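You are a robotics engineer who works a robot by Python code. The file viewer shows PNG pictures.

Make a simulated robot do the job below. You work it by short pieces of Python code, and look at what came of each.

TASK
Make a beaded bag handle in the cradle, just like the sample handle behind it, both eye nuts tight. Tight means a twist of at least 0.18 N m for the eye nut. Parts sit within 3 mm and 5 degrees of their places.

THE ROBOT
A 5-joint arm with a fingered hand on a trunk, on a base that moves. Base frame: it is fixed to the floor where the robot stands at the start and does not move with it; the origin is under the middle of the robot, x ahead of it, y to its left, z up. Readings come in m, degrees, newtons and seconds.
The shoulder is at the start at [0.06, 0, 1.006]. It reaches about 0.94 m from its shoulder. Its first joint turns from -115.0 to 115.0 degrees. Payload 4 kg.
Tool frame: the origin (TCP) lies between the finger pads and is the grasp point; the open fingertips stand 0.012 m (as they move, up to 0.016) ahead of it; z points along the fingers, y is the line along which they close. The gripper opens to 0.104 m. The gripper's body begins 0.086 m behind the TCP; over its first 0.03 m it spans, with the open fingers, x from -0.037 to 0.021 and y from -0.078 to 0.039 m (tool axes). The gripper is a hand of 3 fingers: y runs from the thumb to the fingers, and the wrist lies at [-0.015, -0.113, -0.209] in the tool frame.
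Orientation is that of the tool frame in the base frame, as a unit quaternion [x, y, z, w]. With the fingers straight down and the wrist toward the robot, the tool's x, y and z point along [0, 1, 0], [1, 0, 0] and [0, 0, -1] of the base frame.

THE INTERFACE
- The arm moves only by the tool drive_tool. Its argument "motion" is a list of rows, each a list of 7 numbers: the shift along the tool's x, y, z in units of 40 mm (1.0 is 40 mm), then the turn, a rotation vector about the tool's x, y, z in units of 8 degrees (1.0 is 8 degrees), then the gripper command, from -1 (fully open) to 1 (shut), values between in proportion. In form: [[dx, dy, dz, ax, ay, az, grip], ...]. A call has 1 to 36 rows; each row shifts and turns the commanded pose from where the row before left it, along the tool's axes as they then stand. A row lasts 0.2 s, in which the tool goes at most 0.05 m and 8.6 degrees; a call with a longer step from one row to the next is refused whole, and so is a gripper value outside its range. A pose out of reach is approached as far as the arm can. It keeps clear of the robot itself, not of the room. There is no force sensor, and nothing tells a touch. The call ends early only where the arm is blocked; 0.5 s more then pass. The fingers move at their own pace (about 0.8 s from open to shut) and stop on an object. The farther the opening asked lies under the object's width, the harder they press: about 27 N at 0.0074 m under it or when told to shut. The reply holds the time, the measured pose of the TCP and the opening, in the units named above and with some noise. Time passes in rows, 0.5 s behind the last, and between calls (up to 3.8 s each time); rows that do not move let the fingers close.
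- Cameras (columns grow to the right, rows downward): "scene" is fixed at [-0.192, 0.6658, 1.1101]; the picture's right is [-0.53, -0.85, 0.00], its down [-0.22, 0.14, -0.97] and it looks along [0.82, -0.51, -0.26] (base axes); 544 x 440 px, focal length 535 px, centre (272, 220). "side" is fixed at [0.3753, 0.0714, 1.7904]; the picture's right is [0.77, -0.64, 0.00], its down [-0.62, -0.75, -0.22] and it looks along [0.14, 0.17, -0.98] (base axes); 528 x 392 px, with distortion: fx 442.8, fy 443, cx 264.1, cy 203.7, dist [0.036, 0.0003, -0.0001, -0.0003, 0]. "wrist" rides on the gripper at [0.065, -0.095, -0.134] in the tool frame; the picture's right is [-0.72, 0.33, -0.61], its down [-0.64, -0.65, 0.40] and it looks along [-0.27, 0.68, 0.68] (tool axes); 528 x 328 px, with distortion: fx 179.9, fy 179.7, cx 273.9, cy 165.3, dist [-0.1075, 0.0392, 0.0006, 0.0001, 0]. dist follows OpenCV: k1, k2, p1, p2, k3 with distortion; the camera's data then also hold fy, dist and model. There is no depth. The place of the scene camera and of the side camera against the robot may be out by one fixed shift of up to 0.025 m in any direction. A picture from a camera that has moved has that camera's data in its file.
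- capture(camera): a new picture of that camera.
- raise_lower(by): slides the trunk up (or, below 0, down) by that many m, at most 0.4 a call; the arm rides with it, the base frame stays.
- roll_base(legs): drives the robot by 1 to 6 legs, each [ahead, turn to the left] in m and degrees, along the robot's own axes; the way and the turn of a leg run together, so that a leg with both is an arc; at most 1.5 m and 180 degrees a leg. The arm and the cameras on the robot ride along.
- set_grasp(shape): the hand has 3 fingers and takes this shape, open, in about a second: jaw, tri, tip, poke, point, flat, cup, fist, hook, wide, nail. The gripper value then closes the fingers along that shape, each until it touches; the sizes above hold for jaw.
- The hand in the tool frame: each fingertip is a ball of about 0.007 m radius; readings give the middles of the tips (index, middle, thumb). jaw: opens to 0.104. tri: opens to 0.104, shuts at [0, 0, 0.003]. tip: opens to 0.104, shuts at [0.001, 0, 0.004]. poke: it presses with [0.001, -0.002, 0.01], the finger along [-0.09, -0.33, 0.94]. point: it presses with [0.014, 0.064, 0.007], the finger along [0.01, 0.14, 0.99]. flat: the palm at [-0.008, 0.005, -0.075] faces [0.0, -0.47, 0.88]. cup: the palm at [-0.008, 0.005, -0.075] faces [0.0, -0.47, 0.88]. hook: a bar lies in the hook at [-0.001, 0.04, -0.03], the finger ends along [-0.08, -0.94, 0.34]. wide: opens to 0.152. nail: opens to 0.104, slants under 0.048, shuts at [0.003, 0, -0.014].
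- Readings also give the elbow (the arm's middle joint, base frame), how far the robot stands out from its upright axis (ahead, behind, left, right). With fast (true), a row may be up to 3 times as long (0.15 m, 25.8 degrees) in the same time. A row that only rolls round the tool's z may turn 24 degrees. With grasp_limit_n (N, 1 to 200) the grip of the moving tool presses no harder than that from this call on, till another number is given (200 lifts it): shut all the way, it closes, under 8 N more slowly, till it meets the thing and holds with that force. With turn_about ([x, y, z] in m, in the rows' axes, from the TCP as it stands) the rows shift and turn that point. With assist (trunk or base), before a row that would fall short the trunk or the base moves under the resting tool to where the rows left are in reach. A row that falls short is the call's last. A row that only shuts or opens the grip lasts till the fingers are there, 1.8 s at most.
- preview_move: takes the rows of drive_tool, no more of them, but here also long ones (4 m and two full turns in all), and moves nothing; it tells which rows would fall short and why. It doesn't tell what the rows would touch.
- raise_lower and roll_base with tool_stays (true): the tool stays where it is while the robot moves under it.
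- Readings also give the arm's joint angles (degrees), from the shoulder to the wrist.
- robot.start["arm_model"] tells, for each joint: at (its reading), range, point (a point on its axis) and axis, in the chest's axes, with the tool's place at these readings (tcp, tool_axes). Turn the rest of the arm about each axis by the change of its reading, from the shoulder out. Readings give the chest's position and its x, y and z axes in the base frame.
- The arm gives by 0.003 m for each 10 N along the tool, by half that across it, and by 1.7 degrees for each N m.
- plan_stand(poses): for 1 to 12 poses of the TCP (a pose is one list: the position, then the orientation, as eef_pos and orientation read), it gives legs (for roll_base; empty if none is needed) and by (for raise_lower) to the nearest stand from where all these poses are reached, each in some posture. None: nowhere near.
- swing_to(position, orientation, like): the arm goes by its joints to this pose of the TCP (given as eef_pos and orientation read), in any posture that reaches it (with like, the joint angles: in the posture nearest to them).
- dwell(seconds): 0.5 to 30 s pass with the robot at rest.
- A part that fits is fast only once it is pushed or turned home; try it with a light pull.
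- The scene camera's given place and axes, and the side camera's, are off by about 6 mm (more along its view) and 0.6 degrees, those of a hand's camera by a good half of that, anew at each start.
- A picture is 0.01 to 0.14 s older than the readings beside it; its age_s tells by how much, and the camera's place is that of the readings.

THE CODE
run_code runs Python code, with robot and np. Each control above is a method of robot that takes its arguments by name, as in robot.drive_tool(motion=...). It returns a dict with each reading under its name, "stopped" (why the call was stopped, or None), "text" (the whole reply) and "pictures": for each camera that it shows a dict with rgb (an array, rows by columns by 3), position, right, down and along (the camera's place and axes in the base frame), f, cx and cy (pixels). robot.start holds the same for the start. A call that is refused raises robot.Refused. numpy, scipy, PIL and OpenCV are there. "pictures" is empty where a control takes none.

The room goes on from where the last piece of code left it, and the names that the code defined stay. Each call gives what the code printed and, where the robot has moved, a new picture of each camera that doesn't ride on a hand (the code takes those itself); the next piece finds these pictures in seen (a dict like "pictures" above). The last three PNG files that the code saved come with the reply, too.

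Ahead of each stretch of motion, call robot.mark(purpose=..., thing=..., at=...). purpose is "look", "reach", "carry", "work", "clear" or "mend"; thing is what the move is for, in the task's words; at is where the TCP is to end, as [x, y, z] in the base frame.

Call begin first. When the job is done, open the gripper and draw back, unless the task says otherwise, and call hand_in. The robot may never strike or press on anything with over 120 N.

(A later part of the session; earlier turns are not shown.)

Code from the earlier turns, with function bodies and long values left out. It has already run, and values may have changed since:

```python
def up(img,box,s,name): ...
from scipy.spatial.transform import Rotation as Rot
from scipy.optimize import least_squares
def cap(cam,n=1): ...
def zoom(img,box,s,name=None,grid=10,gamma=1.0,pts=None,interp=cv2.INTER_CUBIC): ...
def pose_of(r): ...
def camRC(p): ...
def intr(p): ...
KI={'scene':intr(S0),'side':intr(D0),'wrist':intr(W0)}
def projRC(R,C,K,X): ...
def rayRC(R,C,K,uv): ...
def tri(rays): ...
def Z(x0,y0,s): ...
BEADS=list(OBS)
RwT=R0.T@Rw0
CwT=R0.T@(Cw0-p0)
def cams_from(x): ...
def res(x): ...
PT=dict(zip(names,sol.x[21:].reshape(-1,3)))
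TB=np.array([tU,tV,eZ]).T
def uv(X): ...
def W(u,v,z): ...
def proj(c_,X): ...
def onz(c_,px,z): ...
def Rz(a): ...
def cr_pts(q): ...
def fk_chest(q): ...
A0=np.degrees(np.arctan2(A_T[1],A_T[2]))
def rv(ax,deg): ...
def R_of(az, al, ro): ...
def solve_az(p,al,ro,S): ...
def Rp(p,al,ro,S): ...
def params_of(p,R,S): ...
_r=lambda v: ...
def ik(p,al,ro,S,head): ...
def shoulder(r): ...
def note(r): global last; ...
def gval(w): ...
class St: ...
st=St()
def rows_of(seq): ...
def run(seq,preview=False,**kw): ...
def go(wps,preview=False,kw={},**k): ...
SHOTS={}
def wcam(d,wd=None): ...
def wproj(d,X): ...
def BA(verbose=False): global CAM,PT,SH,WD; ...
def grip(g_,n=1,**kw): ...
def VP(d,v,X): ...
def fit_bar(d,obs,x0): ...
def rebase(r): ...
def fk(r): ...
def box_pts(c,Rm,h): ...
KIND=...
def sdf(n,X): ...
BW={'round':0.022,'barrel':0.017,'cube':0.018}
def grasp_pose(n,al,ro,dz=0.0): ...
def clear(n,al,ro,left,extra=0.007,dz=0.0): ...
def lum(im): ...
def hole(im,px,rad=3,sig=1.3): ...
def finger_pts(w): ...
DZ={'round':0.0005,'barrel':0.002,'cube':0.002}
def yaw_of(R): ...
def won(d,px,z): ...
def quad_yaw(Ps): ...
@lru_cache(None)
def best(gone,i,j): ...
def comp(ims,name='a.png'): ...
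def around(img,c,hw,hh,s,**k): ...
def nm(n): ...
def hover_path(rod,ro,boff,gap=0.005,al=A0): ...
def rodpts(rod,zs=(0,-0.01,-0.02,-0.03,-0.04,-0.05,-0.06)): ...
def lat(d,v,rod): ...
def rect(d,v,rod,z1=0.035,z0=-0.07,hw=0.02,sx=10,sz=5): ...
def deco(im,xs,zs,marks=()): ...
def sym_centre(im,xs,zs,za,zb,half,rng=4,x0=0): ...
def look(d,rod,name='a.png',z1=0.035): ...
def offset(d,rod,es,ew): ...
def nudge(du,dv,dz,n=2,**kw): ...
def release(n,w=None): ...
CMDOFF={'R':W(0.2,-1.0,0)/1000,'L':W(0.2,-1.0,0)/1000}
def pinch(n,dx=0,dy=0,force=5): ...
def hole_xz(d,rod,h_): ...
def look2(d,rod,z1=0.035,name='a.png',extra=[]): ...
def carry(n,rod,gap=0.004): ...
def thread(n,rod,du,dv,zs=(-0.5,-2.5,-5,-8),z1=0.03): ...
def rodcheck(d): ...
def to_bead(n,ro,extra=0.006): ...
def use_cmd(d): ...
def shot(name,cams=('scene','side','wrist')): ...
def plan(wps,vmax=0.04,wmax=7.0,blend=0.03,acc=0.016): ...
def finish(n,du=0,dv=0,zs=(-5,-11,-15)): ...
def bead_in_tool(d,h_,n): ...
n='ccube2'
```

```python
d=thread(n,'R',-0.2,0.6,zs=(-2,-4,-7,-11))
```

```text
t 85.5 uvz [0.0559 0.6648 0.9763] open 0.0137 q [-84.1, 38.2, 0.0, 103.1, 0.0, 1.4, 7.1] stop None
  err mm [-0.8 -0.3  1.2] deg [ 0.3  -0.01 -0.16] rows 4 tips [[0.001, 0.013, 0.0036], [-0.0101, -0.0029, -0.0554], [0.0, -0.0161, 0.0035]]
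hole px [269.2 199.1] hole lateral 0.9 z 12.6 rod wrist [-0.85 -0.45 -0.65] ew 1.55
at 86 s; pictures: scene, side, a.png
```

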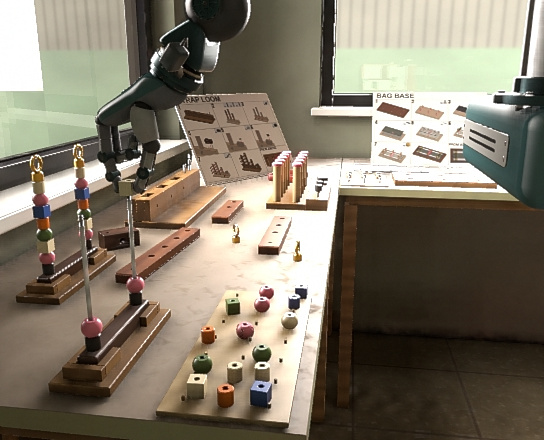

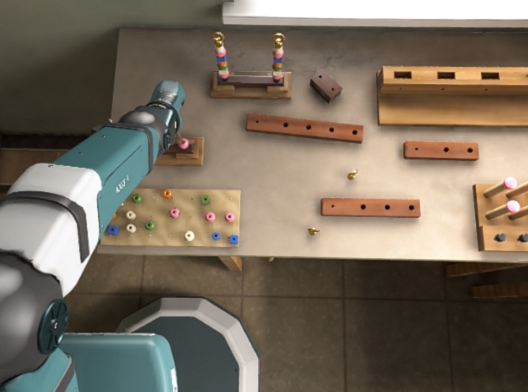

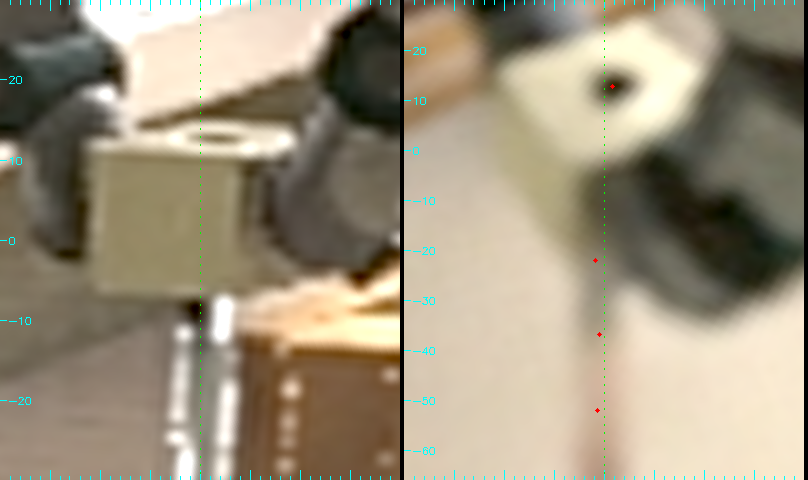

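```python
def finish_roll(n,ro1,du=0,dv=0,zs=(-5,-10,-14,-16),fr=(0.1,0.45,0.8,1.0)):
    c=st.p+st.R@st.b+W(du,dv,0)/1000; seq=[]
    for z,f_ in zip(zs,fr):
        ro=st.ro+(ro1-st.ro)*f_; p=c.copy()
        for i in range(3): p=c+[0,0,z/1000]-Rp(p,st.al,ro,st.S)@st.b
        seq.append((p,st.al,ro,1.0))
    run(seq); print('tool yaw',yaw_of(st.R)); return shot('thru_'+n)
d=finish_roll(n,-7,-0.4,0.6); look2(d,'R',z1=0.02,name='b.png')
release(n)
n='green1'; d=to_bead(n,-8,extra=0.005)
```

```text
t 86.8 uvz [0.0555 0.6664 0.9599] open 0.0138 q [-85.1, 40.4, 0.0, 101.8, 0.0, 0.7, -7.1] stop None
  err mm [-0.2  0.7  0.8] deg [ 0.06 -0.11  0.09] rows 4 tips [[0.001, 0.013, 0.0036], [-0.0101, -0.0029, -0.0554], [0.0, -0.0161, 0.0035]]
tool yaw 0.9381577344832766
hole px [268.7 198.7] hole lateral -1.34 z -4.9 rod wrist [-0.05 -0.2   0.05] ew -1.29
t 88.1 uvz [0.0568 0.6648 0.9612] open 0.0261 q [-85.1, 40.4, 0.0, 101.8, 0.0, 0.7, -7.1] stop None
  err mm [ 1.2 -0.9  2.1] tips [[0.0006, 0.0206, 0.0032], [-0.0072, -0.0032, -0.051], [0.0005, -0.0212, 0.0026]]
t 91.2 uvz [-0.0524  0.5478  0.7989] open 0.0262 q [-96.6, 55.3, 0.0, 117.5, 0.0, -29.9, -8.2] stop None
  err mm [-1.   0.2  1.4] deg [ 0.12 -0.18  0.02] rows 14 tips [[0.0002, 0.0199, 0.0043], [-0.0089, -0.0027, -0.0476], [0.0005, -0.0212, 0.0026]]
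hole [268.9 201.6] bead in tool [ 1.1 -1.9  4.4]
at 91 s; pictures: scene, side, b.png, a.png
```

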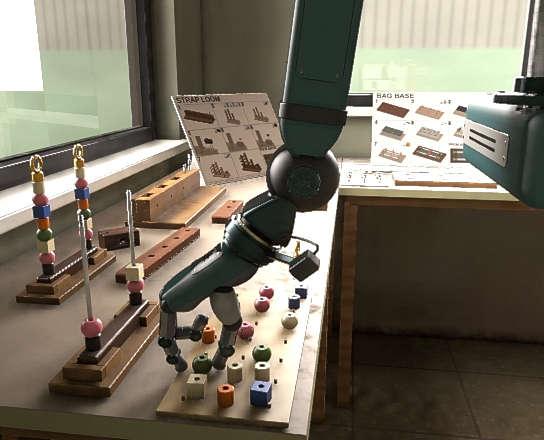

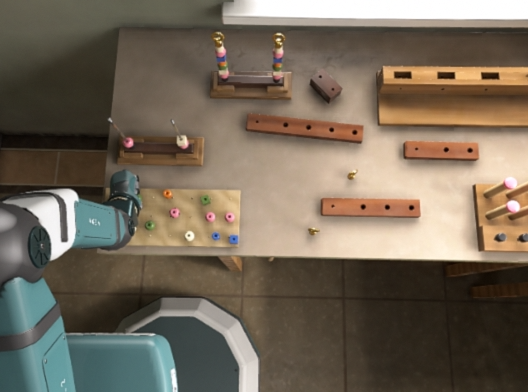

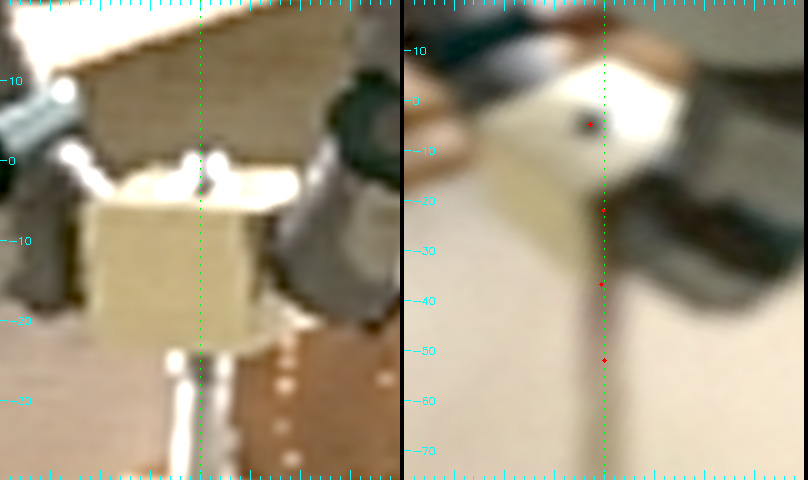

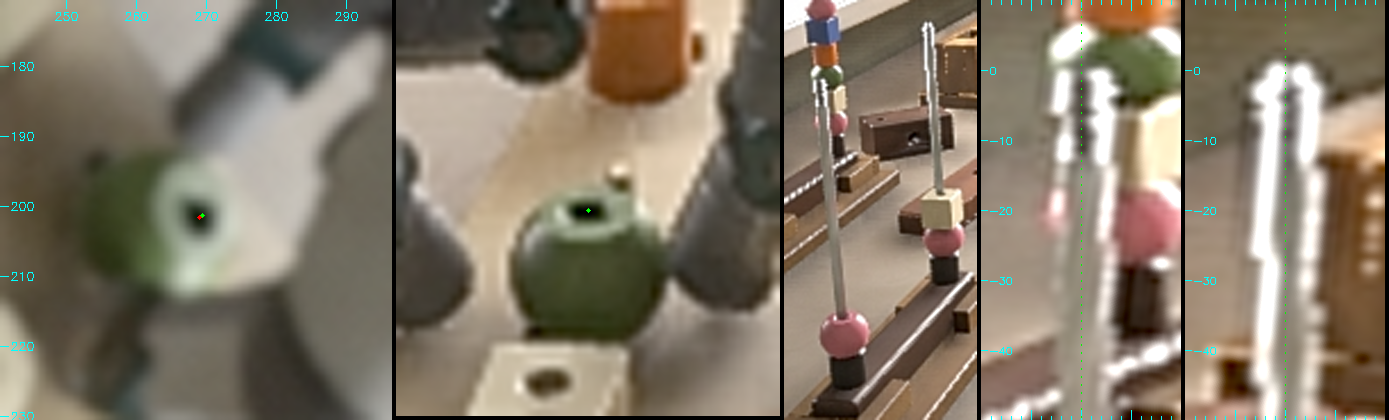

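```python
BOFF={k:np.array([0.0003,-0.0002,0.0035]) for k in BW}
def cube_view(d,rod,k,yaws=(0,)):
    c=PT[rod+'b']+[0,0,0.018*k+0.009]; pts=[]
    for y in yaws:
        for i,j in((-1,1),(-1,-1),(1,-1)):
            for z in(-0.009,0.009): pts.append(proj('scene',c+TB@rv([0,0,1],y)@np.array([i*0.009,j*0.009,z]))[0])
    return around(d['scene'],proj('scene',c)[0],15,15,16,pts=pts,grid=0,gamma=0.9)
comp([cube_view(d,'R',2),around(d['side'],proj('side',PT['Rb']+[0,0,0.054])[0],12,12,20,grid=0)],'b.png')
d=pinch(n,dx=0.6,dy=-1.2)
d=carry(n,'R')
```

```text
t 92.4 uvz [-0.052   0.5466  0.7984] open 0.016 q [-96.6, 55.2, 0.0, 117.9, 0.0, -30.1, -8.2] stop None
  err mm [-0.3  0.4  0.9] deg [-0.09 -0.02  0.1 ] rows 2 tips [[-0.0001, 0.0147, 0.0042], [-0.0089, -0.0025, -0.0522], [-0.0002, -0.0176, 0.0033]]
hole [269.3 201.2] bead in tool [ 0.9 -1.3  4.4]
t 95.7 uvz [0.0575 0.6671 0.9859] open 0.0138 q [-84.9, 37.5, 0.0, 101.7, 0.0, 3.7, -8.0] stop None
  err mm [0.  0.2 1.2] deg [0.14 0.02 0.08] rows 14 tips [[0.0015, 0.015, 0.0049], [-0.0099, -0.0038, -0.0572], [0.001, -0.0169, 0.0026]]
hole px [269.2 200.2] hole lateral 0.87 z 22.8 rod wrist [-0.85 -0.35 -0.55] ew 1.42
at 96 s; pictures: scene, side, b.png, a.png
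```

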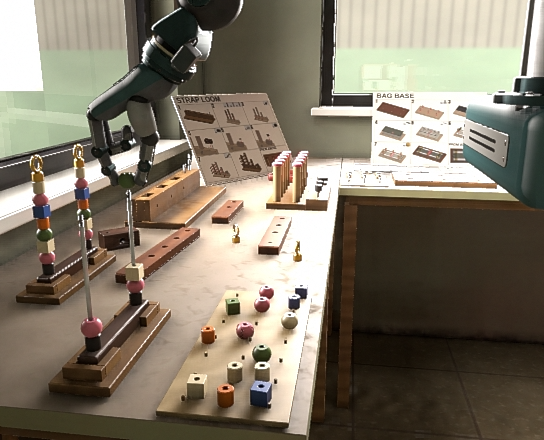

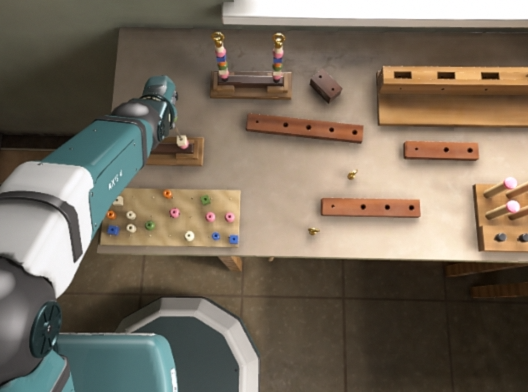

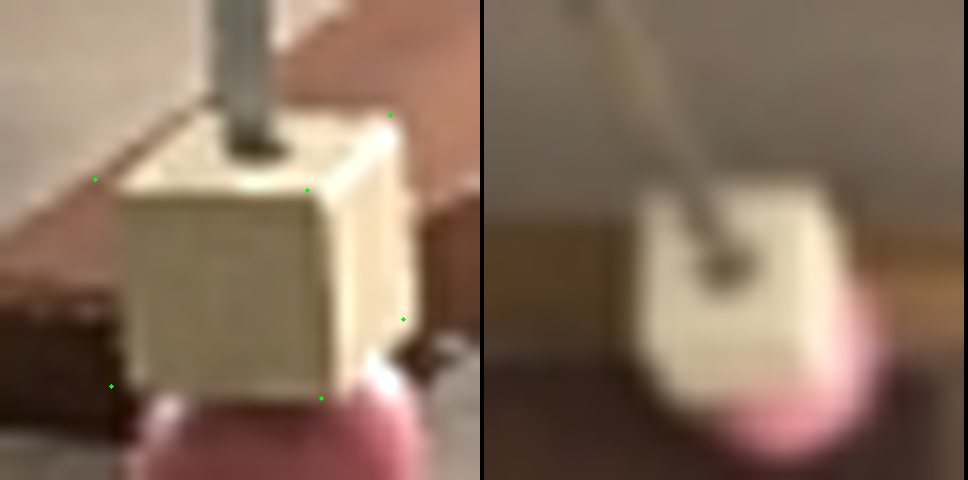

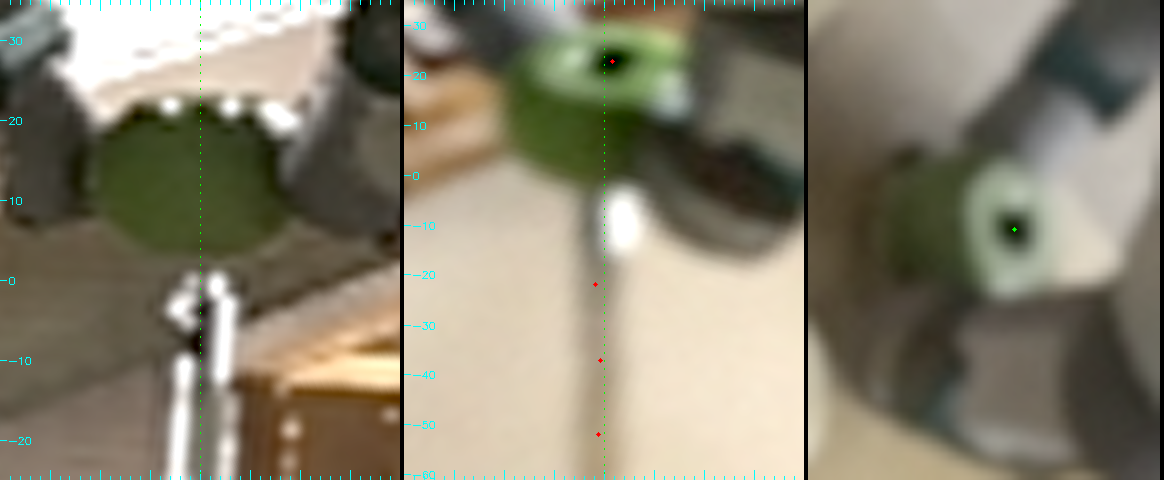

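```python
def thread_ok(n,rod,du,dv,zs=(-2,-4,-7,-11)):
    d0=SHOTS[[k for k in SHOTS if k.startswith('hov') and k.endswith(n)][-1]]; h0=hole(d0['wrist'],st.h,rad=3,sig=1.6)
    p=st.p.copy(); c_=W(du,dv,0)/1000
    r=run([(p+c_+[0,0,z/1000],st.al,st.ro,1.0) for z in zs])
    d=shot('in_'+n); look2(d,rod,z1=0.03,name='b.png'); h1=hole(d['wrist'],h0,rad=5,sig=1.6)
    dz=(pose_of(r)[0][2]-st.p[2])*1000; dzf=(fk(r)[0][2]-st.p[2])*1000
    ok=np.linalg.norm(h1-h0)<1.2 and (dz+dzf)/2<2.3; print('shift in hand',np.round(h1-h0,1),'dz',round(dz,1),round(dzf,1),'OK' if ok else 'CHECK'); return ok
if thread_ok(n,'R',-0.2,0.3):
    finish(n,-0.2,0.2)
    n='orange1'; d=to_bead(n,-42,extra=0.005)
```

```text
t 96.9 uvz [0.0566 0.6668 0.9743] open 0.0139 q [-85.0, 38.8, 0.0, 101.6, 0.0, 2.4, -8.0] stop None
  err mm [-0.7 -0.4  0.6] deg [0.14 0.02 0.05] rows 4 tips [[0.0007, 0.014, 0.0054], [-0.0099, -0.0038, -0.0572], [0.001, -0.0169, 0.0026]]
hole px [269.2 200.3] hole lateral 0.64 z 11.8 rod wrist [-0.55 -0.35 -0.45] ew 1.09
shift in hand [0.  0.1] dz 0.6 2.0 OK
t 97.8 uvz [0.0565 0.6679 0.9591] open 0.0139 q [-85.0, 40.8, 0.0, 101.3, 0.0, 0.8, -8.0] stop None
  err mm [-0.6  0.6  0.4] deg [0.14 0.02 0.03] rows 3 tips [[0.0007, 0.014, 0.0054], [-0.0099, -0.0038, -0.0572], [0.001, -0.0169, 0.0026]]
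t 99.1 uvz [0.0566 0.6678 0.9593] open 0.0291 q [-85.0, 40.8, 0.0, 101.3, 0.0, 0.8, -8.0] stop None
  err mm [-0.5  0.5  0.6] tips [[0.0002, 0.023, 0.0036], [-0.0086, -0.0041, -0.0489], [0.0, -0.0235, 0.0029]]
t 101.8 uvz [-0.0854  0.5225  0.8795] open 0.0193 q [-103.3, 40.5, 0.0, 126.9, 0.0, -24.4, -37.7] stop None
  err mm [22.8 16.4 80.7] deg [-0.79  2.56 -7.07] rows 17 tips [[0.0002, 0.0179, 0.004], [-0.0086, -0.0041, -0.0489], [0.0005, -0.0179, 0.0033]]
hole [273.3 201.9] bead in tool [-2.1  4.2  6.6]
at 102 s; pictures: scene, side, b.png, a.png
```

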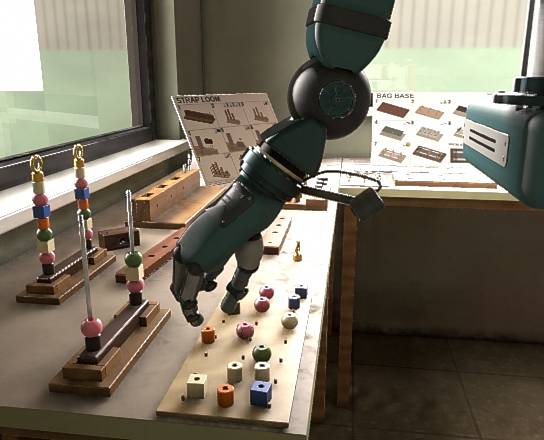

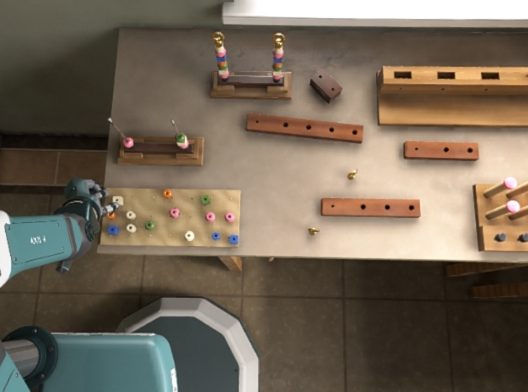

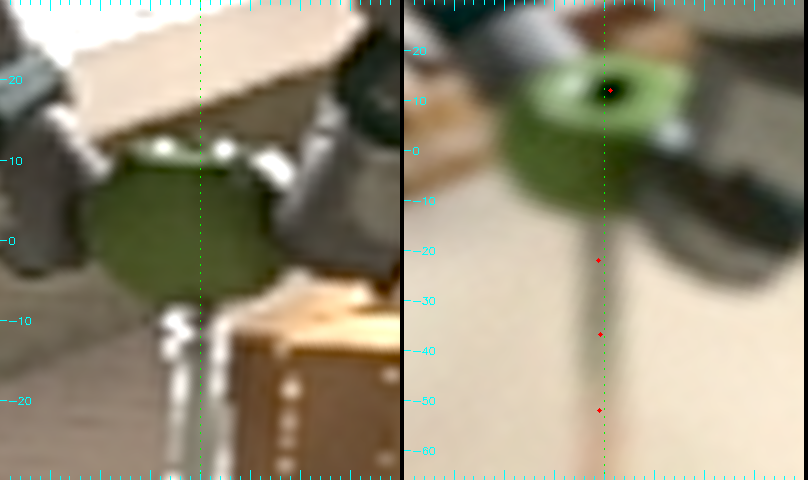

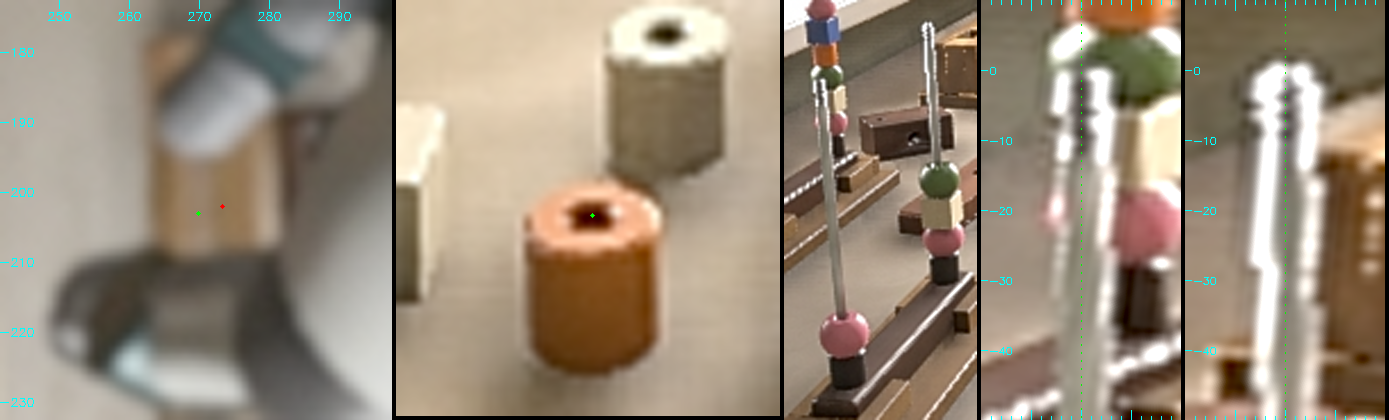

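```python
print(last['text'])
def resync():
    st.p,st.R=pose_of(last); pf,Rf=fk(last); st.p=(st.p+pf-[0,0,0.001])/2
    _,st.al,st.ro,oop=params_of(st.p,st.R,st.S); st.R=Rp(st.p,st.al,st.ro,st.S); print('resync',uv(st.p),st.al,st.ro,oop)
seq_prev=None
resync()
for ro in (-42,-30,-15,0,20,40):
    p,R=grasp_pose('orange1',A0,ro,0.002); print(ro,ik(p,A0,ro,st.S,-40.3))
    go([(p+[0,0,0.04],A0,ro,st.g,0.02),(p,A0,ro,st.g)],preview=True,acc=0.009)
```

```text
t: 101.8
eef_pos: [0.2768, 0.4513, 0.8795]
orientation: [-0.028, 0.981, -0.046, 0.188]
opening: 0.0193
shape: tip
fingertips: [[0.0002, 0.0179, 0.004], [-0.0086, -0.0041, -0.0489], [0.0005, -0.0179, 0.0033]]
joint angles: [-103.3, 40.5, 0.0, 126.9, 0.0, -24.4, -37.7]
elbow: [0.1642, 0.2554, 1.4254]
out of reach, approached as far as the arm can: row 12 (row 12: the arm would meet the robot's body; short by 0.029 m and 5.0 degrees)
joints allow a turn about the tool's z of: [0.0, 0.0]
trunk travel left (down, up): [-0.707, 0.283]
robot x, y, heading: [0.0068, 0.0715, -40.3]
stands out: [0.286, 0.286, 0.503, 0.326]
chest position: [0.0061, 0.0726, 1.194]
chest axes: [[0.76, -0.6499, -0.0001], [0.6499, 0.76, -0.0001], [0.0001, 0.0, 1.0]]
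resync [-0.08508042  0.52260818  0.87903195] 36.92304338050134 -37.6430960346536 0.07985021712910957
-42 [-106.7   54.4  123.   -34.4  -42. ]
8 would fall short: row 1, 2, 3, 4 (row 1: the arm would meet the robot's body; short by 0.003 m and 1.0 degrees; another posture of the arm reaches the last pose; with assist the robot looks for a place from which the rows are in reach)
fingertips at the last pose, as now bent (base frame): [[0.247, 0.473, 0.793], [0.237, 0.455, 0.846], [0.252, 0.437, 0.798]]
-30 [-105.7   54.2  122.8  -34.   -30. ]
8 would fall short: row 2, 3 (row 2: the arm would meet the robot's body; short by 0.01 m and 1.0 degrees; another posture of the arm reaches the last pose; with assist the robot looks for a place from which the rows are in reach)
fingertips at the last pose, as now bent (base frame): [[0.25, 0.473, 0.794], [0.243, 0.454, 0.847], [0.249, 0.437, 0.797]]
-15 [-104.4   54.2  122.8  -34.   -15. ]
10 every row is in reach
fingertips at the last pose, as now bent (base frame): [[0.254, 0.472, 0.795], [0.25, 0.452, 0.848], [0.245, 0.437, 0.796]]
0 [-103.1   54.5  123.1  -34.5    0. ]
12 every row is in reach
fingertips at the last pose, as now bent (base frame): [[0.258, 0.471, 0.795], [0.256, 0.447, 0.847], [0.241, 0.439, 0.796]]
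20 [-101.6   55.1  123.8  -35.9   20. ]
15 every row is in reach
fingertips at the last pose, as now bent (base frame): [[0.262, 0.468, 0.794], [0.261, 0.439, 0.844], [0.237, 0.442, 0.796]]
40 [-100.6   56.1  124.8  -37.9   40. ]
18 every row is in reach
fingertips at the last pose, as now bent (base frame): [[0.265, 0.464, 0.793], [0.264, 0.43, 0.839], [0.234, 0.446, 0.798]]
at 102 s; pictures: scene, side
```

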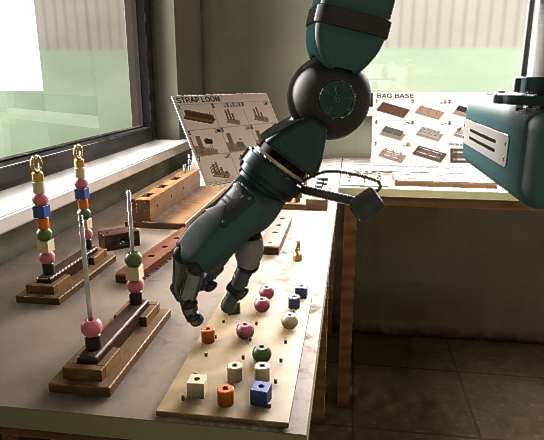

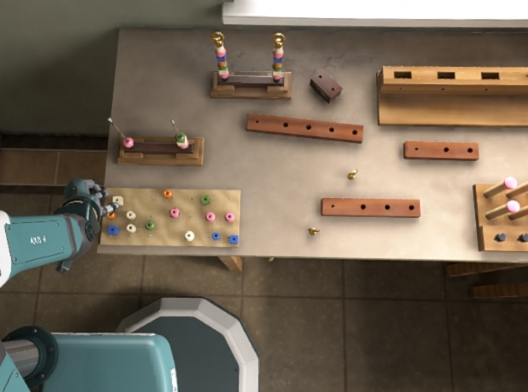

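```python
def short(seq):
    t=robot.preview_move(motion=rows_of(seq)[0])['text']
    return None if t.startswith('every row') else t.split('\n')[0]
def go(wps,preview=False,kw={},**k):
    seq=plan(wps,**k); s=short(seq)
    if preview: print(len(seq),s); return s
    if s: raise RuntimeError(s)
    return run(seq,**kw)
n='orange1'; ro=-42
p,R=grasp_pose(n,A0,ro,0.002); q=uv(st.p)
for zz in (0.026,0.02):
    wps=[(W(q[0]-0.002,q[1]-0.006,0.84),A0,-40,st.g,0.015),(p+[0,0,zz],A0,ro,st.g,0.008),(p,A0,ro,st.g)]
    go(wps,preview=True,acc=0.006,vmax=0.02)
left=[m for m in BEADS if m not in('black1','black2','pinkA','pinkB','ccube2','green1')]
for ro_ in (-45,-42,-38,-34): print(ro_,clear(n,A0,ro_,left,0.005,0.002))
```

```text
9 None
9 None
-45 (np.float64(0.004015438370955802), 'bcube1')
-42 (np.float64(0.0034765727496606016), 'bcube1')
-38 (np.float64(0.0027184627324811656), 'bcube1')
-34 (np.float64(0.0019852967149720444), 'bcube1')
at 102 s; pictures: scene, side
```

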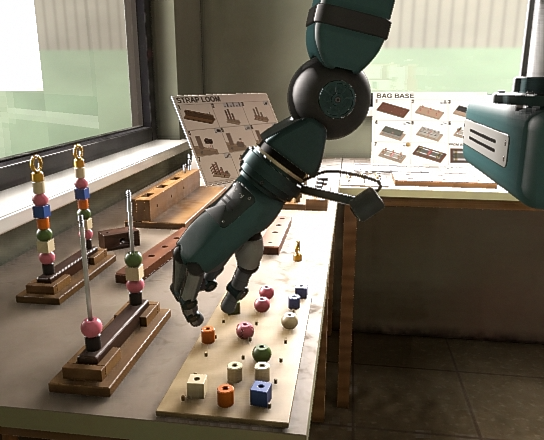

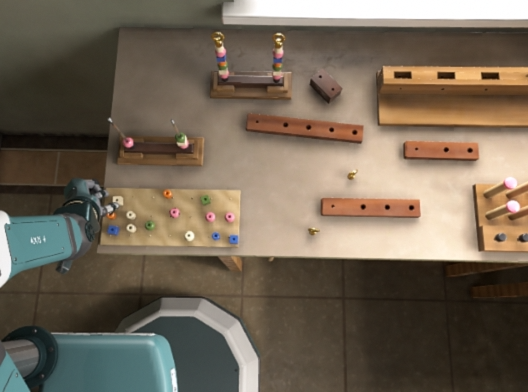

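```python
def precheck(n):
    d=shot('pre_'+n); q=wproj(d,PT[n])[0]; h_=hole(d['wrist'],q,rad=4,sig=1.6)
    st.b=bead_in_tool(d,h_,n); print('hole',np.round(h_,1),'bead in tool',np.round(st.b*1000,1))
    comp([around(d['wrist'],q,28,30,7,pts=[q,(*h_,(255,0,0))],gamma=0.7),around(d['scene'],proj('scene',PT[n])[0],24,26,8,pts=proj('scene',PT[n]),gamma=0.7,grid=0),zoom(d['scene'],(65,180,150,365),420/185,gamma=0.8,grid=0)]+rodcheck(d))
    return d
ERR=[]
_run=run
def run(seq,preview=False,**kw):
    r=_run(seq,preview,**kw)
    if r is not None:
        if 'out of reach' in r['text'] or r['stopped']: print('!!!',r['text'])
        ERR.append(np.r_[uv(pose_of(r)[0]-st.p),uv(fk(r)[0]-st.p)]*1000)
    return r
ro=-43; p,R=grasp_pose(n,A0,ro,0.002)
robot.mark(purpose='reach',thing=nm(n),at=p.tolist())
r=go([(W(q[0]-0.002,q[1]-0.006,0.84),A0,-40,gval(0.021),0.015),(p+[0,0,0.026],A0,ro,gval(0.021),0.008),(p,A0,ro,gval(0.021))],acc=0.006,vmax=0.02)
d=precheck(n)
```

```text
t 103.8 uvz [-0.1112  0.5062  0.8022] open 0.0194 q [-107.1, 54.1, 0.0, 123.2, 0.0, -34.6, -42.9] stop None
  err mm [-3.   0.2  3.4] deg [ 0.32  0.18 -0.03] rows 9 tips [[0.0005, 0.0171, 0.0037], [-0.0086, -0.0041, -0.0489], [0.0005, -0.0179, 0.0033]]
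hole [268.1 203.9] bead in tool [ 3.  -2.4  5.2]
at 104 s; pictures: scene, side, a.png
```

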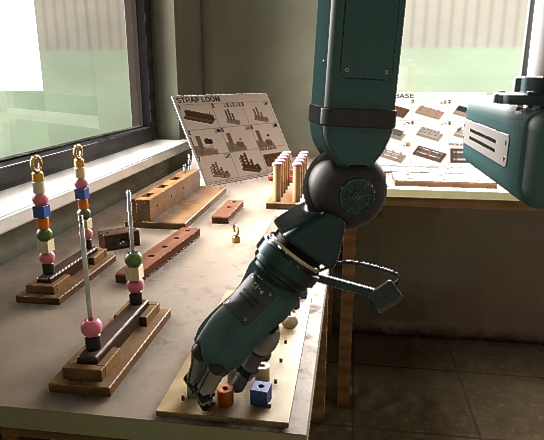

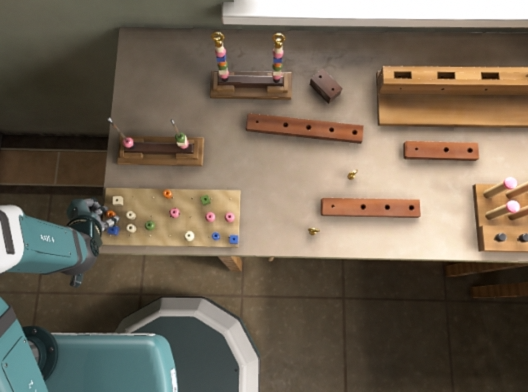

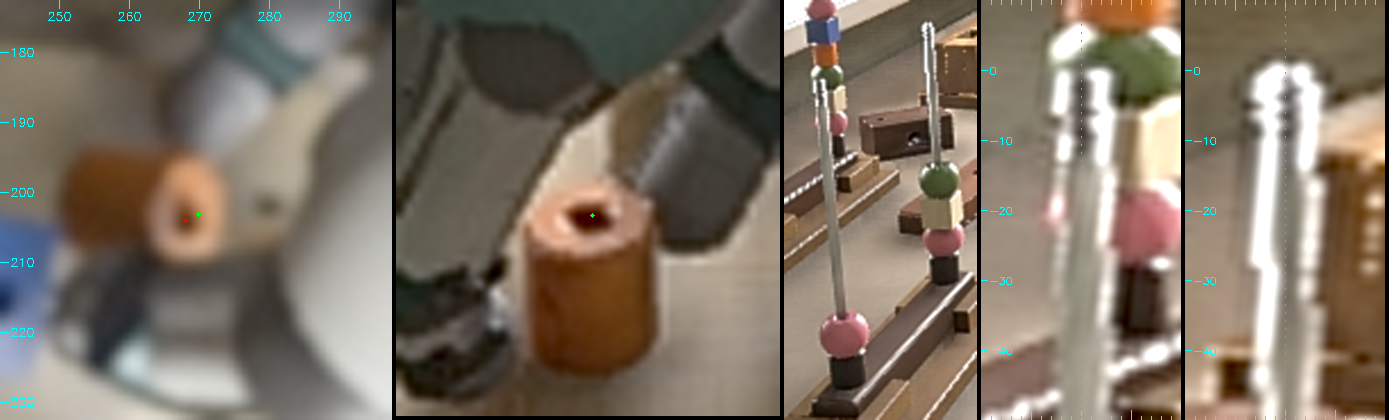

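```python
print(np.round(ERR[-1],1)); Rw,Cw=d['wcam_read']; R2=Rw@RwT.T; print(np.round(uv(Cw-R2@CwT-st.p)*1000,1))
def pose_fix(d,ks,show=None):
    obs=[]
    for k in ks:
        q=wproj(d,PT[k])[0]
        if 14<q[0]<510 and 14<q[1]<312: obs.append((k,hole(d['wrist'],q,rad=5,sig=1.7)))
    R,C=wcam(d)
    s=least_squares(lambda x:np.r_[np.concatenate([(projRC(Rot.from_rotvec(x[3:]).as_matrix()@R,C+x[:3],KI['wrist'],PT[k])[0]-h)/0.4 for k,h in obs]),x[:3]/0.003,x[3:]/np.radians(0.15)],np.zeros(6),x_scale=0.001,loss='soft_l1')
    print(np.round(uv(s.x[:3])*1000,1),np.round(np.degrees(s.x[3:]),2),np.round(s.fun[:-6]*0.4,1))
    if show: zoom(d['wrist'],(180,140,380,328),4,show,gamma=0.8,pts=[(*h,(255,0,0)) for k,h in obs]+[wproj(d,PT[k])[0] for k,h in obs],grid=0)
    return s.x
x=pose_fix(d,['orange1','bcube1'],'a.png')
```

```text
[-3.   0.2  3.4 -1.   0.4  2.5]
[-2.3  0.8  2.6]
[-1.3  1.2  0.8] [ 0.02 -0.01 -0.02] [ 0.1  0.6 -0.1 -0.4]
at 104 s; pictures: a.png
```

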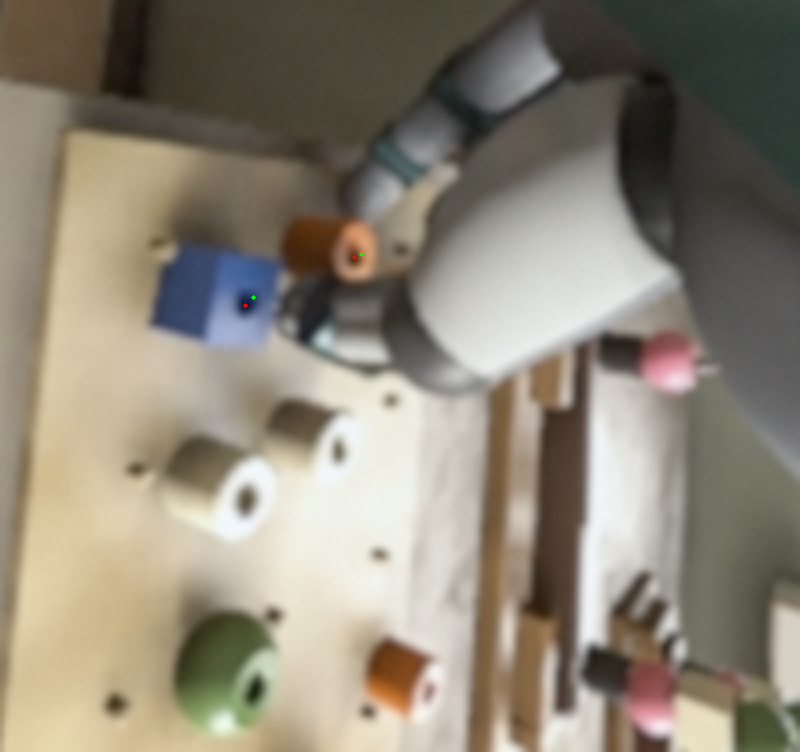

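```python
x=pose_fix(d,['orange1','bcube1','cbar1','cbar2','green2','orange2'])
off=0.6*x[:3]+0.4*W(-1.5,0.2,2.0)/1000; print(uv(off)*1000)
st.p=st.p+off; st.R=Rp(st.p,st.al,st.ro,st.S)
def pinch_at(n,p,force=5):
    r=run([(p,st.al,st.ro,st.g),(p,st.al,st.ro,1.0)],grasp_limit_n=force)
    d=shot('grip_'+n); q=wproj(d,pose_of(d['r'])[0]+st.R@np.array([0.0005,0,0.0035+DZ[KIND[n]]])+[0,0,0.009])[0]
    h_=hole(d['wrist'],q,rad=4,sig=1.6); b=bead_in_tool(d,h_,n); print('hole',np.round(h_,1),'bead in tool',np.round(b*1000,1))
    st.b=b; st.h=h_; return d
d=pinch_at(n,grasp_pose(n,A0,ro,0.002)[0])
def carry(n,rod,gap=0.004,first=None):
    p,wps=hover_path(rod,st.ro,st.b,gap); wps=(first or [wps[0]])+[(w[0]+CMDOFF[rod],*w[1:]) for w in wps[1:]]
    robot.mark(purpose='carry',thing=nm(n),at=(p-[0,0,0.026]).tolist())
    r=go(wps,vmax=0.04,acc=0.009); print(np.round(ERR[-1],1))
    d=shot('hov_'+n); look2(d,rod,extra=[around(SHOTS['grip_'+n]['wrist'],(266,203),22,30,8,gamma=0.7,pts=[st.h],grid=0)]); return d
d=carry(n,'R',first=[(st.p+[0,0,0.028],A0,ro,1.0,0.008),(st.p+W(0.04,0.02,0.06),A0,ro,1.0,0.02)])
```

```text
[-1.5  0.8  1.2] [ 0.02  0.02 -0.01] [ 0.1  0.8 -0.1 -0.2  0.2 -0.3  0.  -0.  -0.2  0.3 -0.1 -0.1]
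[-1.50522126  0.57406324  1.53352228]
t 105.3 uvz [-0.1098  0.5075  0.8008] open 0.0081 q [-107.0, 54.2, 0.0, 123.3, 0.0, -35.1, -43.0] stop None
  err mm [-1.6  1.5  2. ] deg [0.58 0.08 0.02] rows 2 tips [[0.0016, 0.0133, 0.0053], [-0.0089, -0.0038, -0.0535], [0.0003, -0.0138, 0.0031]]
hole [272.4 206.9] bead in tool [-4.   0.   8.1]
t 108.6 uvz [0.0503 0.6607 0.9853] open 0.0091 q [-87.7, 37.0, 0.0, 103.1, 0.0, 2.8, -42.9] stop None
  err mm [-0.3 -1.7 -0.6] deg [ 0.15  0.15 -0.24] rows 15 tips [[-0.0002, 0.0131, 0.005], [-0.0077, -0.0041, -0.0538], [0.0003, -0.0138, 0.0031]]
[-0.3 -1.7 -0.6  0.8 -0.7 -1. ]
hole px [270.7 206.9] hole lateral 2.04 z 20.1 rod wrist [-1.25 -1.35 -0.95] ew 3.29
at 109 s; pictures: scene, side, a.png
```

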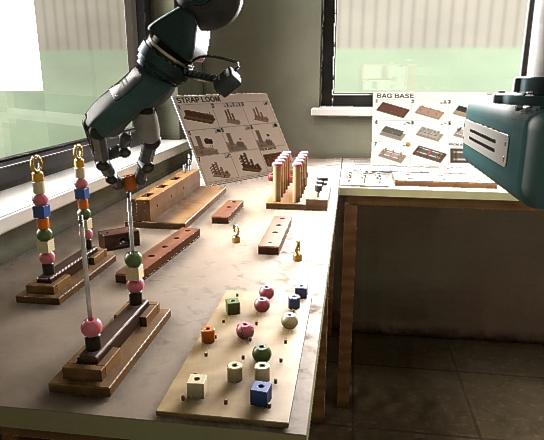

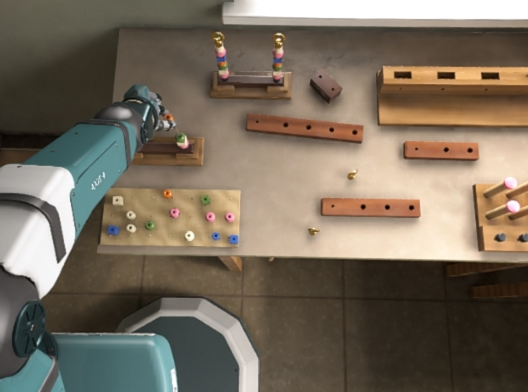

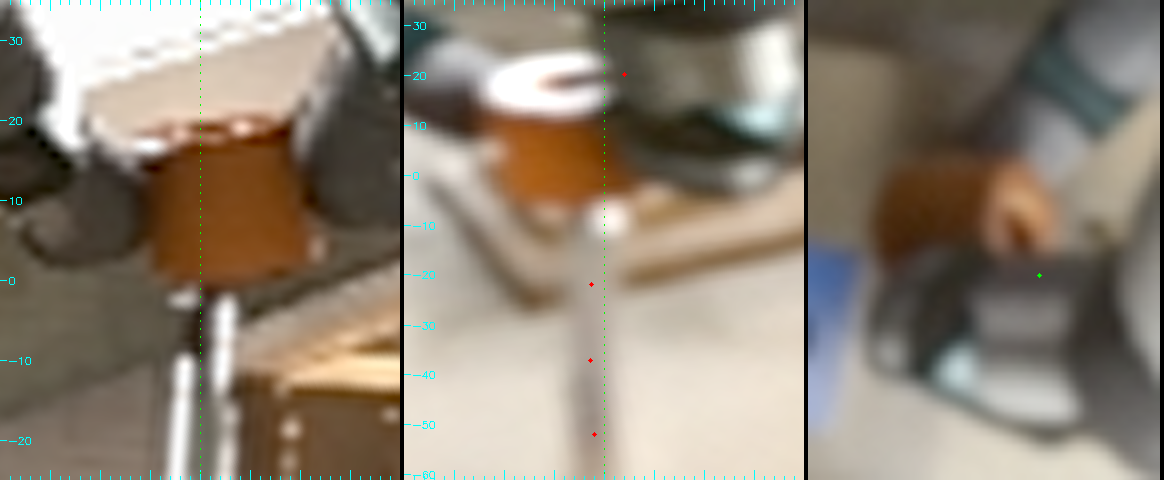

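```python
comp([around(SHOTS[k]['wrist'],(264,203),20,18,10,gamma=0.8,grid=5) for k in('pre_orange1','grip_orange1','hov_orange1')],'a.png')
comp([around(d['scene'],proj('scene',PT['Rt'])[0]-[0,7],18,18,12,gamma=0.7,grid=5,pts=proj('scene',rodpts('R',(0,0.018)))),around(d['side'],proj('side',PT['Rt'])[0],12,12,18,pts=proj('side',rodpts('R',(0,0.018))),gamma=0.8,grid=5),around(SHOTS['grip_orange1']['scene'],proj('scene',PT['orange1'])[0]+[0,5],18,18,12,gamma=0.7,grid=5)],'b.png')
```

```text
at 109 s; pictures: a.png, b.png
```

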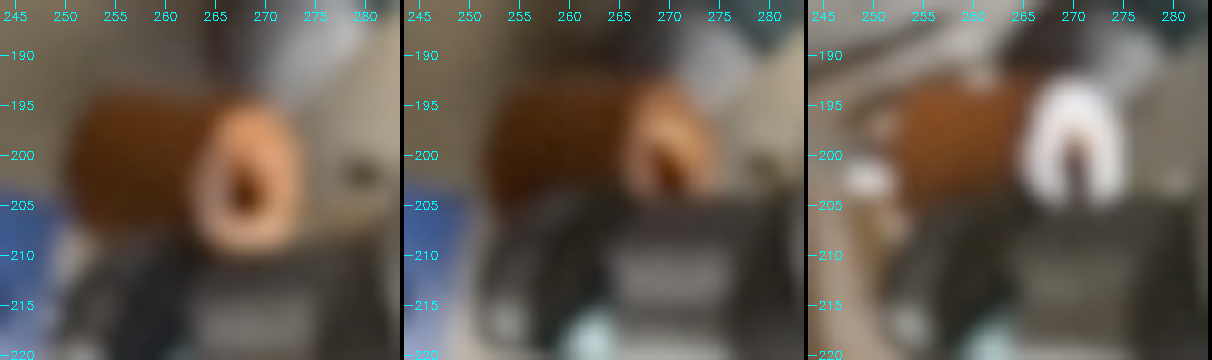

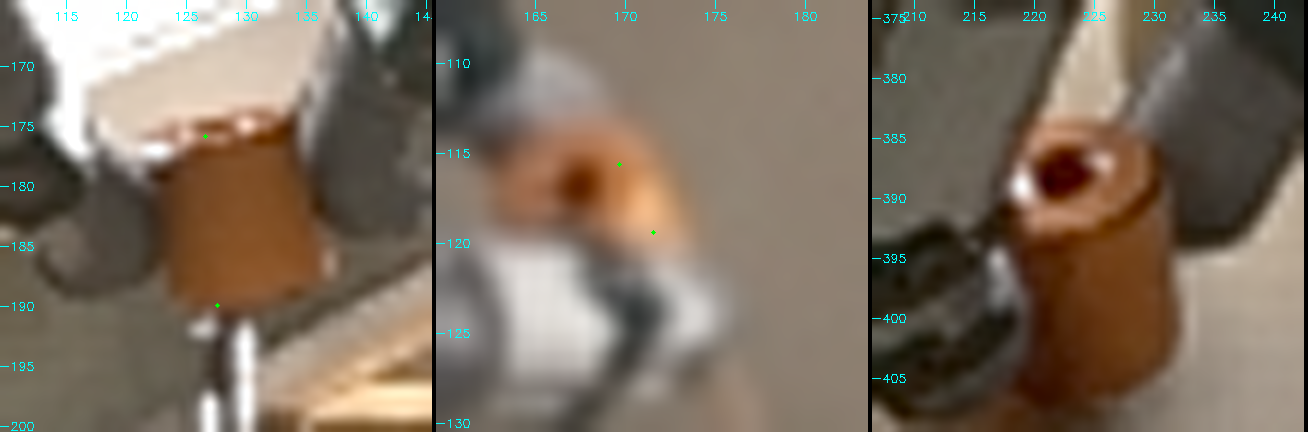

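```python
def fit_axis(d,top,bot,rod,H=0.018):
    def f_(x):
        ax=np.array([x[3],x[4],1]);ax/=np.linalg.norm(ax)
        return np.r_[np.concatenate([(VP(d,v,x[:3]+ax*H/2)[0]-px)/s for v,px,s in top]+[(VP(d,v,x[:3]-ax*H/2)[0]-px)/s for v,px,s in bot]),x[3:]/0.15]
    s=least_squares(f_,np.r_[PT[rod+'t']+[0,0,0.012],0,0],x_scale=[.001]*3+[.05]*2); x=s.x; ax=np.array([x[3],x[4],1]);ax/=np.linalg.norm(ax)
    print('centre-rod',np.round(uv(x[:3]-PT[rod+'t'])*1000,1),'tilt deg',np.round(np.degrees(uv(ax)[:2]),1),'res',np.round(s.fun,1)); return x[:3],ax
c,ax=fit_axis(d,[('scene',(127.6,175.3),.3),('side',(167.4,116.8),.3),('wrist',(270,200.5),.7)],[('scene',(130.2,189.0),.3),('wrist',(256.3,200.2),.9)],'R')
def upright(c,ax,target,al_only=False):
    b=st.R.T@(c-st.p); a=st.R.T@ax
    def f_(x): return (Rp(st.p,x[0],x[1],st.S)@a)[:2]
    al,ro=least_squares(f_,[st.al,st.ro]).x; p=target.copy()
    for i in range(3): p=target-Rp(p,al,ro,st.S)@b
    st.b=b; print('al,ro',al,ro,'b',b*1000); return p,al,ro
p,al,ro=upright(c,ax,PT['Rt']+[0,0,0.0125]); print(uv(p-st.p)*1000)
```

```text
centre-rod [-3.9 -3.8 11.1] tilt deg [-3.2  5. ] res [-0.6 -1.  -1.  -0.7 -2.1  1.6 -1.  -0.2 -2.7  1.2  0.1  0.7]
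al,ro 42.02138031886399 -38.02311830439893 b [2.10813219 0.94786551 7.2866153 ]
[4.22509725 3.20972715 1.37276672]
at 109 s; pictures: none, as the robot has not moved
```

```python
robot.mark(purpose='carry',thing=nm(n),at=(p-[0,0,0.026]).tolist())
p_s,al_s,ro_s=st.p.copy(),st.al,st.ro
r=run([(p_s+(p-p_s)*f_+[0,0,0.001*(f_<1)],al_s+(al-al_s)*f_,ro_s+(ro-ro_s)*f_,1.0) for f_ in(0.35,0.8,1.0)]); print(np.round(ERR[-1],1))
st.p=st.p-off*0.8; st.R=Rp(st.p,st.al,st.ro,st.S)
d=shot('hov2_'+n); st.h=np.array([270.2,200.5])
_hole=hole
def hole(im,px,rad=3,sig=1.3): return _hole(im,px,min(rad,HR[0]),sig)
HR=[1.5]
look2(d,'R',extra=[around(d['side'],proj('side',PT['Rt'])[0],12,13,18,pts=proj('side',rodpts('R',(0,0.0215))),gamma=0.8,grid=5)])
```

```text
t 109.6 uvz [0.0558 0.6666 0.9853] open 0.0091 q [-87.0, 36.5, 0.0, 106.1, 0.0, -4.7, -37.9] stop None
  err mm [ 1.   0.9 -2. ] deg [ 0.17  0.08 -0.19] rows 3 tips [[-0.0002, 0.0131, 0.005], [-0.0077, -0.0041, -0.0538], [0.0003, -0.0138, 0.0031]]
[ 1.   0.9 -2.   0.9 -0.2 -1.4]
hole px [270.3 200.9] hole lateral 0.53 z 22.3 rod wrist [-2.45 -0.15 -0.15] ew 0.68
at 110 s; pictures: scene, side, a.png
```

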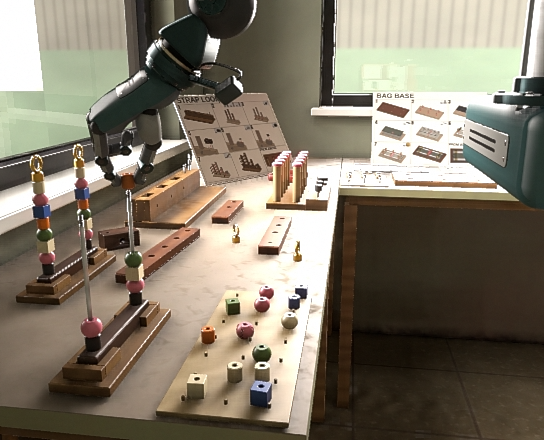

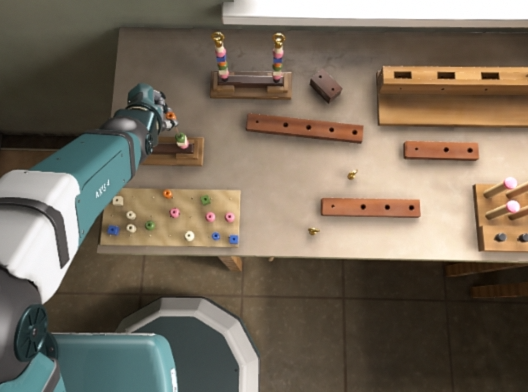

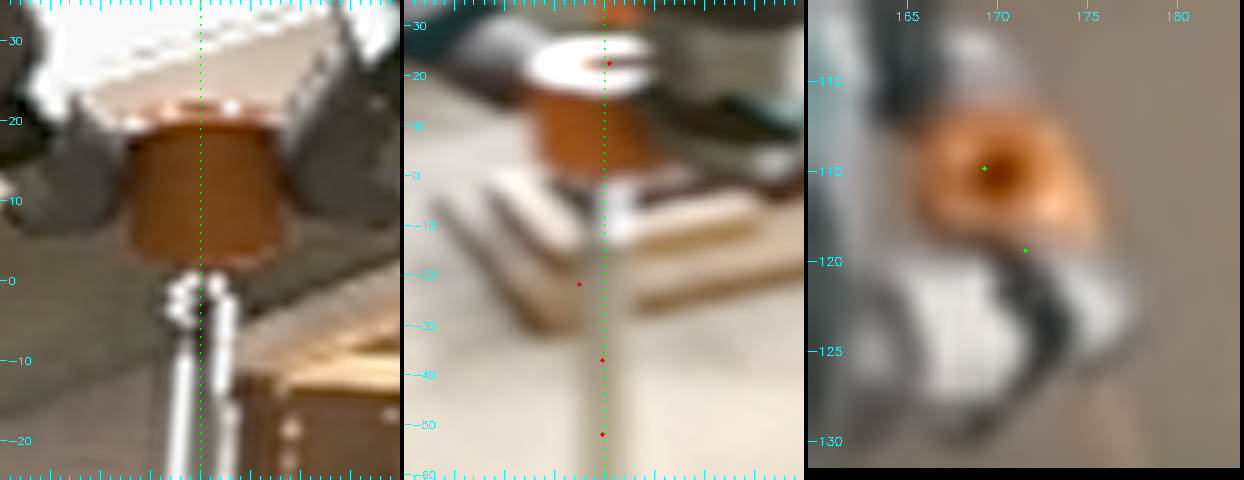

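```python
def to_bead(n,ro,extra=0.006,via=None):
    p,R=grasp_pose(n,A0,ro,DZ[KIND[n]]); g_=gval(BW[KIND[n]]+extra); q=uv(st.p); t=uv(p)
    robot.mark(purpose='reach',thing=nm(n),at=p.tolist())
    head=[(W(q[0],q[1],1.0),st.al,st.ro,st.g,0.012),(W(0.7*q[0]+0.3*t[0],0.59,1.0),A0,0.7*st.ro+0.3*ro,g_,0.04)]
    for tail in ([(p+[0,0,0.05],A0,ro,g_,0.025)],[(p+W(0.015,0.005,0.06),A0,ro,g_,0.02),(p+[0,0,0.026],A0,ro,g_,0.008)],[(p+W(0.035,0.01,0.055),A0,ro,g_,0.02),(p+[0,0,0.026],A0,ro,g_,0.008)]):
        seq=plan(head+tail+[(p,A0,ro,g_)],vmax=0.04,acc=0.009)
        if not short(seq): break
    else: raise RuntimeError(short(seq))
    run(seq); print(np.round(ERR[-1],1)); HR[0]=4; d=precheck(n); HR[0]=2.5
    return d
if thread_ok(n,'R',-0.9,0.4,zs=(-0.5,-2.5,-5.5,-9.5)):
    finish(n)
    n='ccube1'; d=to_bead(n,7,extra=0.007)
```

```text
t 110.6 uvz [0.0543 0.6667 0.9751] open 0.0091 q [-87.1, 37.6, 0.0, 106.1, 0.0, -5.9, -37.8] stop None
  err mm [-0.9  1.1 -1.5] deg [ 0.11  0.17 -0.17] rows 4 tips [[-0.0002, 0.0131, 0.005], [-0.0077, -0.0041, -0.0538], [0.0003, -0.0138, 0.0031]]
hole px [270.3 200.8] hole lateral -0.57 z 12.8 rod wrist [ 0.75 -0.05 -0.05] ew -0.52
shift in hand [ 0.  -0.1] dz -1.5 0.4 OK
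t 111.6 uvz [0.0545 0.6655 0.9615] open 0.0091 q [-87.1, 39.5, 0.0, 106.0, 0.0, -7.6, -37.8] stop None
  err mm [-0.7 -0.1 -0.1] deg [ 0.11  0.17 -0.17] rows 3 tips [[-0.0002, 0.0131, 0.005], [-0.0077, -0.0041, -0.0538], [0.0003, -0.0138, 0.0031]]
t 112.9 uvz [0.0545 0.6655 0.9617] open 0.0213 q [-87.1, 39.5, 0.0, 106.0, 0.0, -7.6, -37.8] stop None
  err mm [-0.7 -0.1  0.1] tips [[0.0012, 0.0188, 0.005], [-0.0079, -0.0044, -0.0481], [0.0005, -0.0194, 0.0035]]
t 116.8 uvz [-0.0966  0.5406  0.7989] open 0.0219 q [-100.6, 55.6, 0.0, 118.0, 0.0, -30.8, 7.0] stop None
  err mm [-2.2  0.4 -0.2] deg [0.29 0.06 0.04] rows 17 tips [[0.0002, 0.0196, 0.0052], [-0.0078, -0.004, -0.0476], [0.0005, -0.0194, 0.0035]]
[-2.2  0.4 -0.2 -0.6  0.1  0. ]
hole [269.8 200.7] bead in tool [-1.5  0.5  5.8]
at 117 s; pictures: scene, side, b.png, a.png
```

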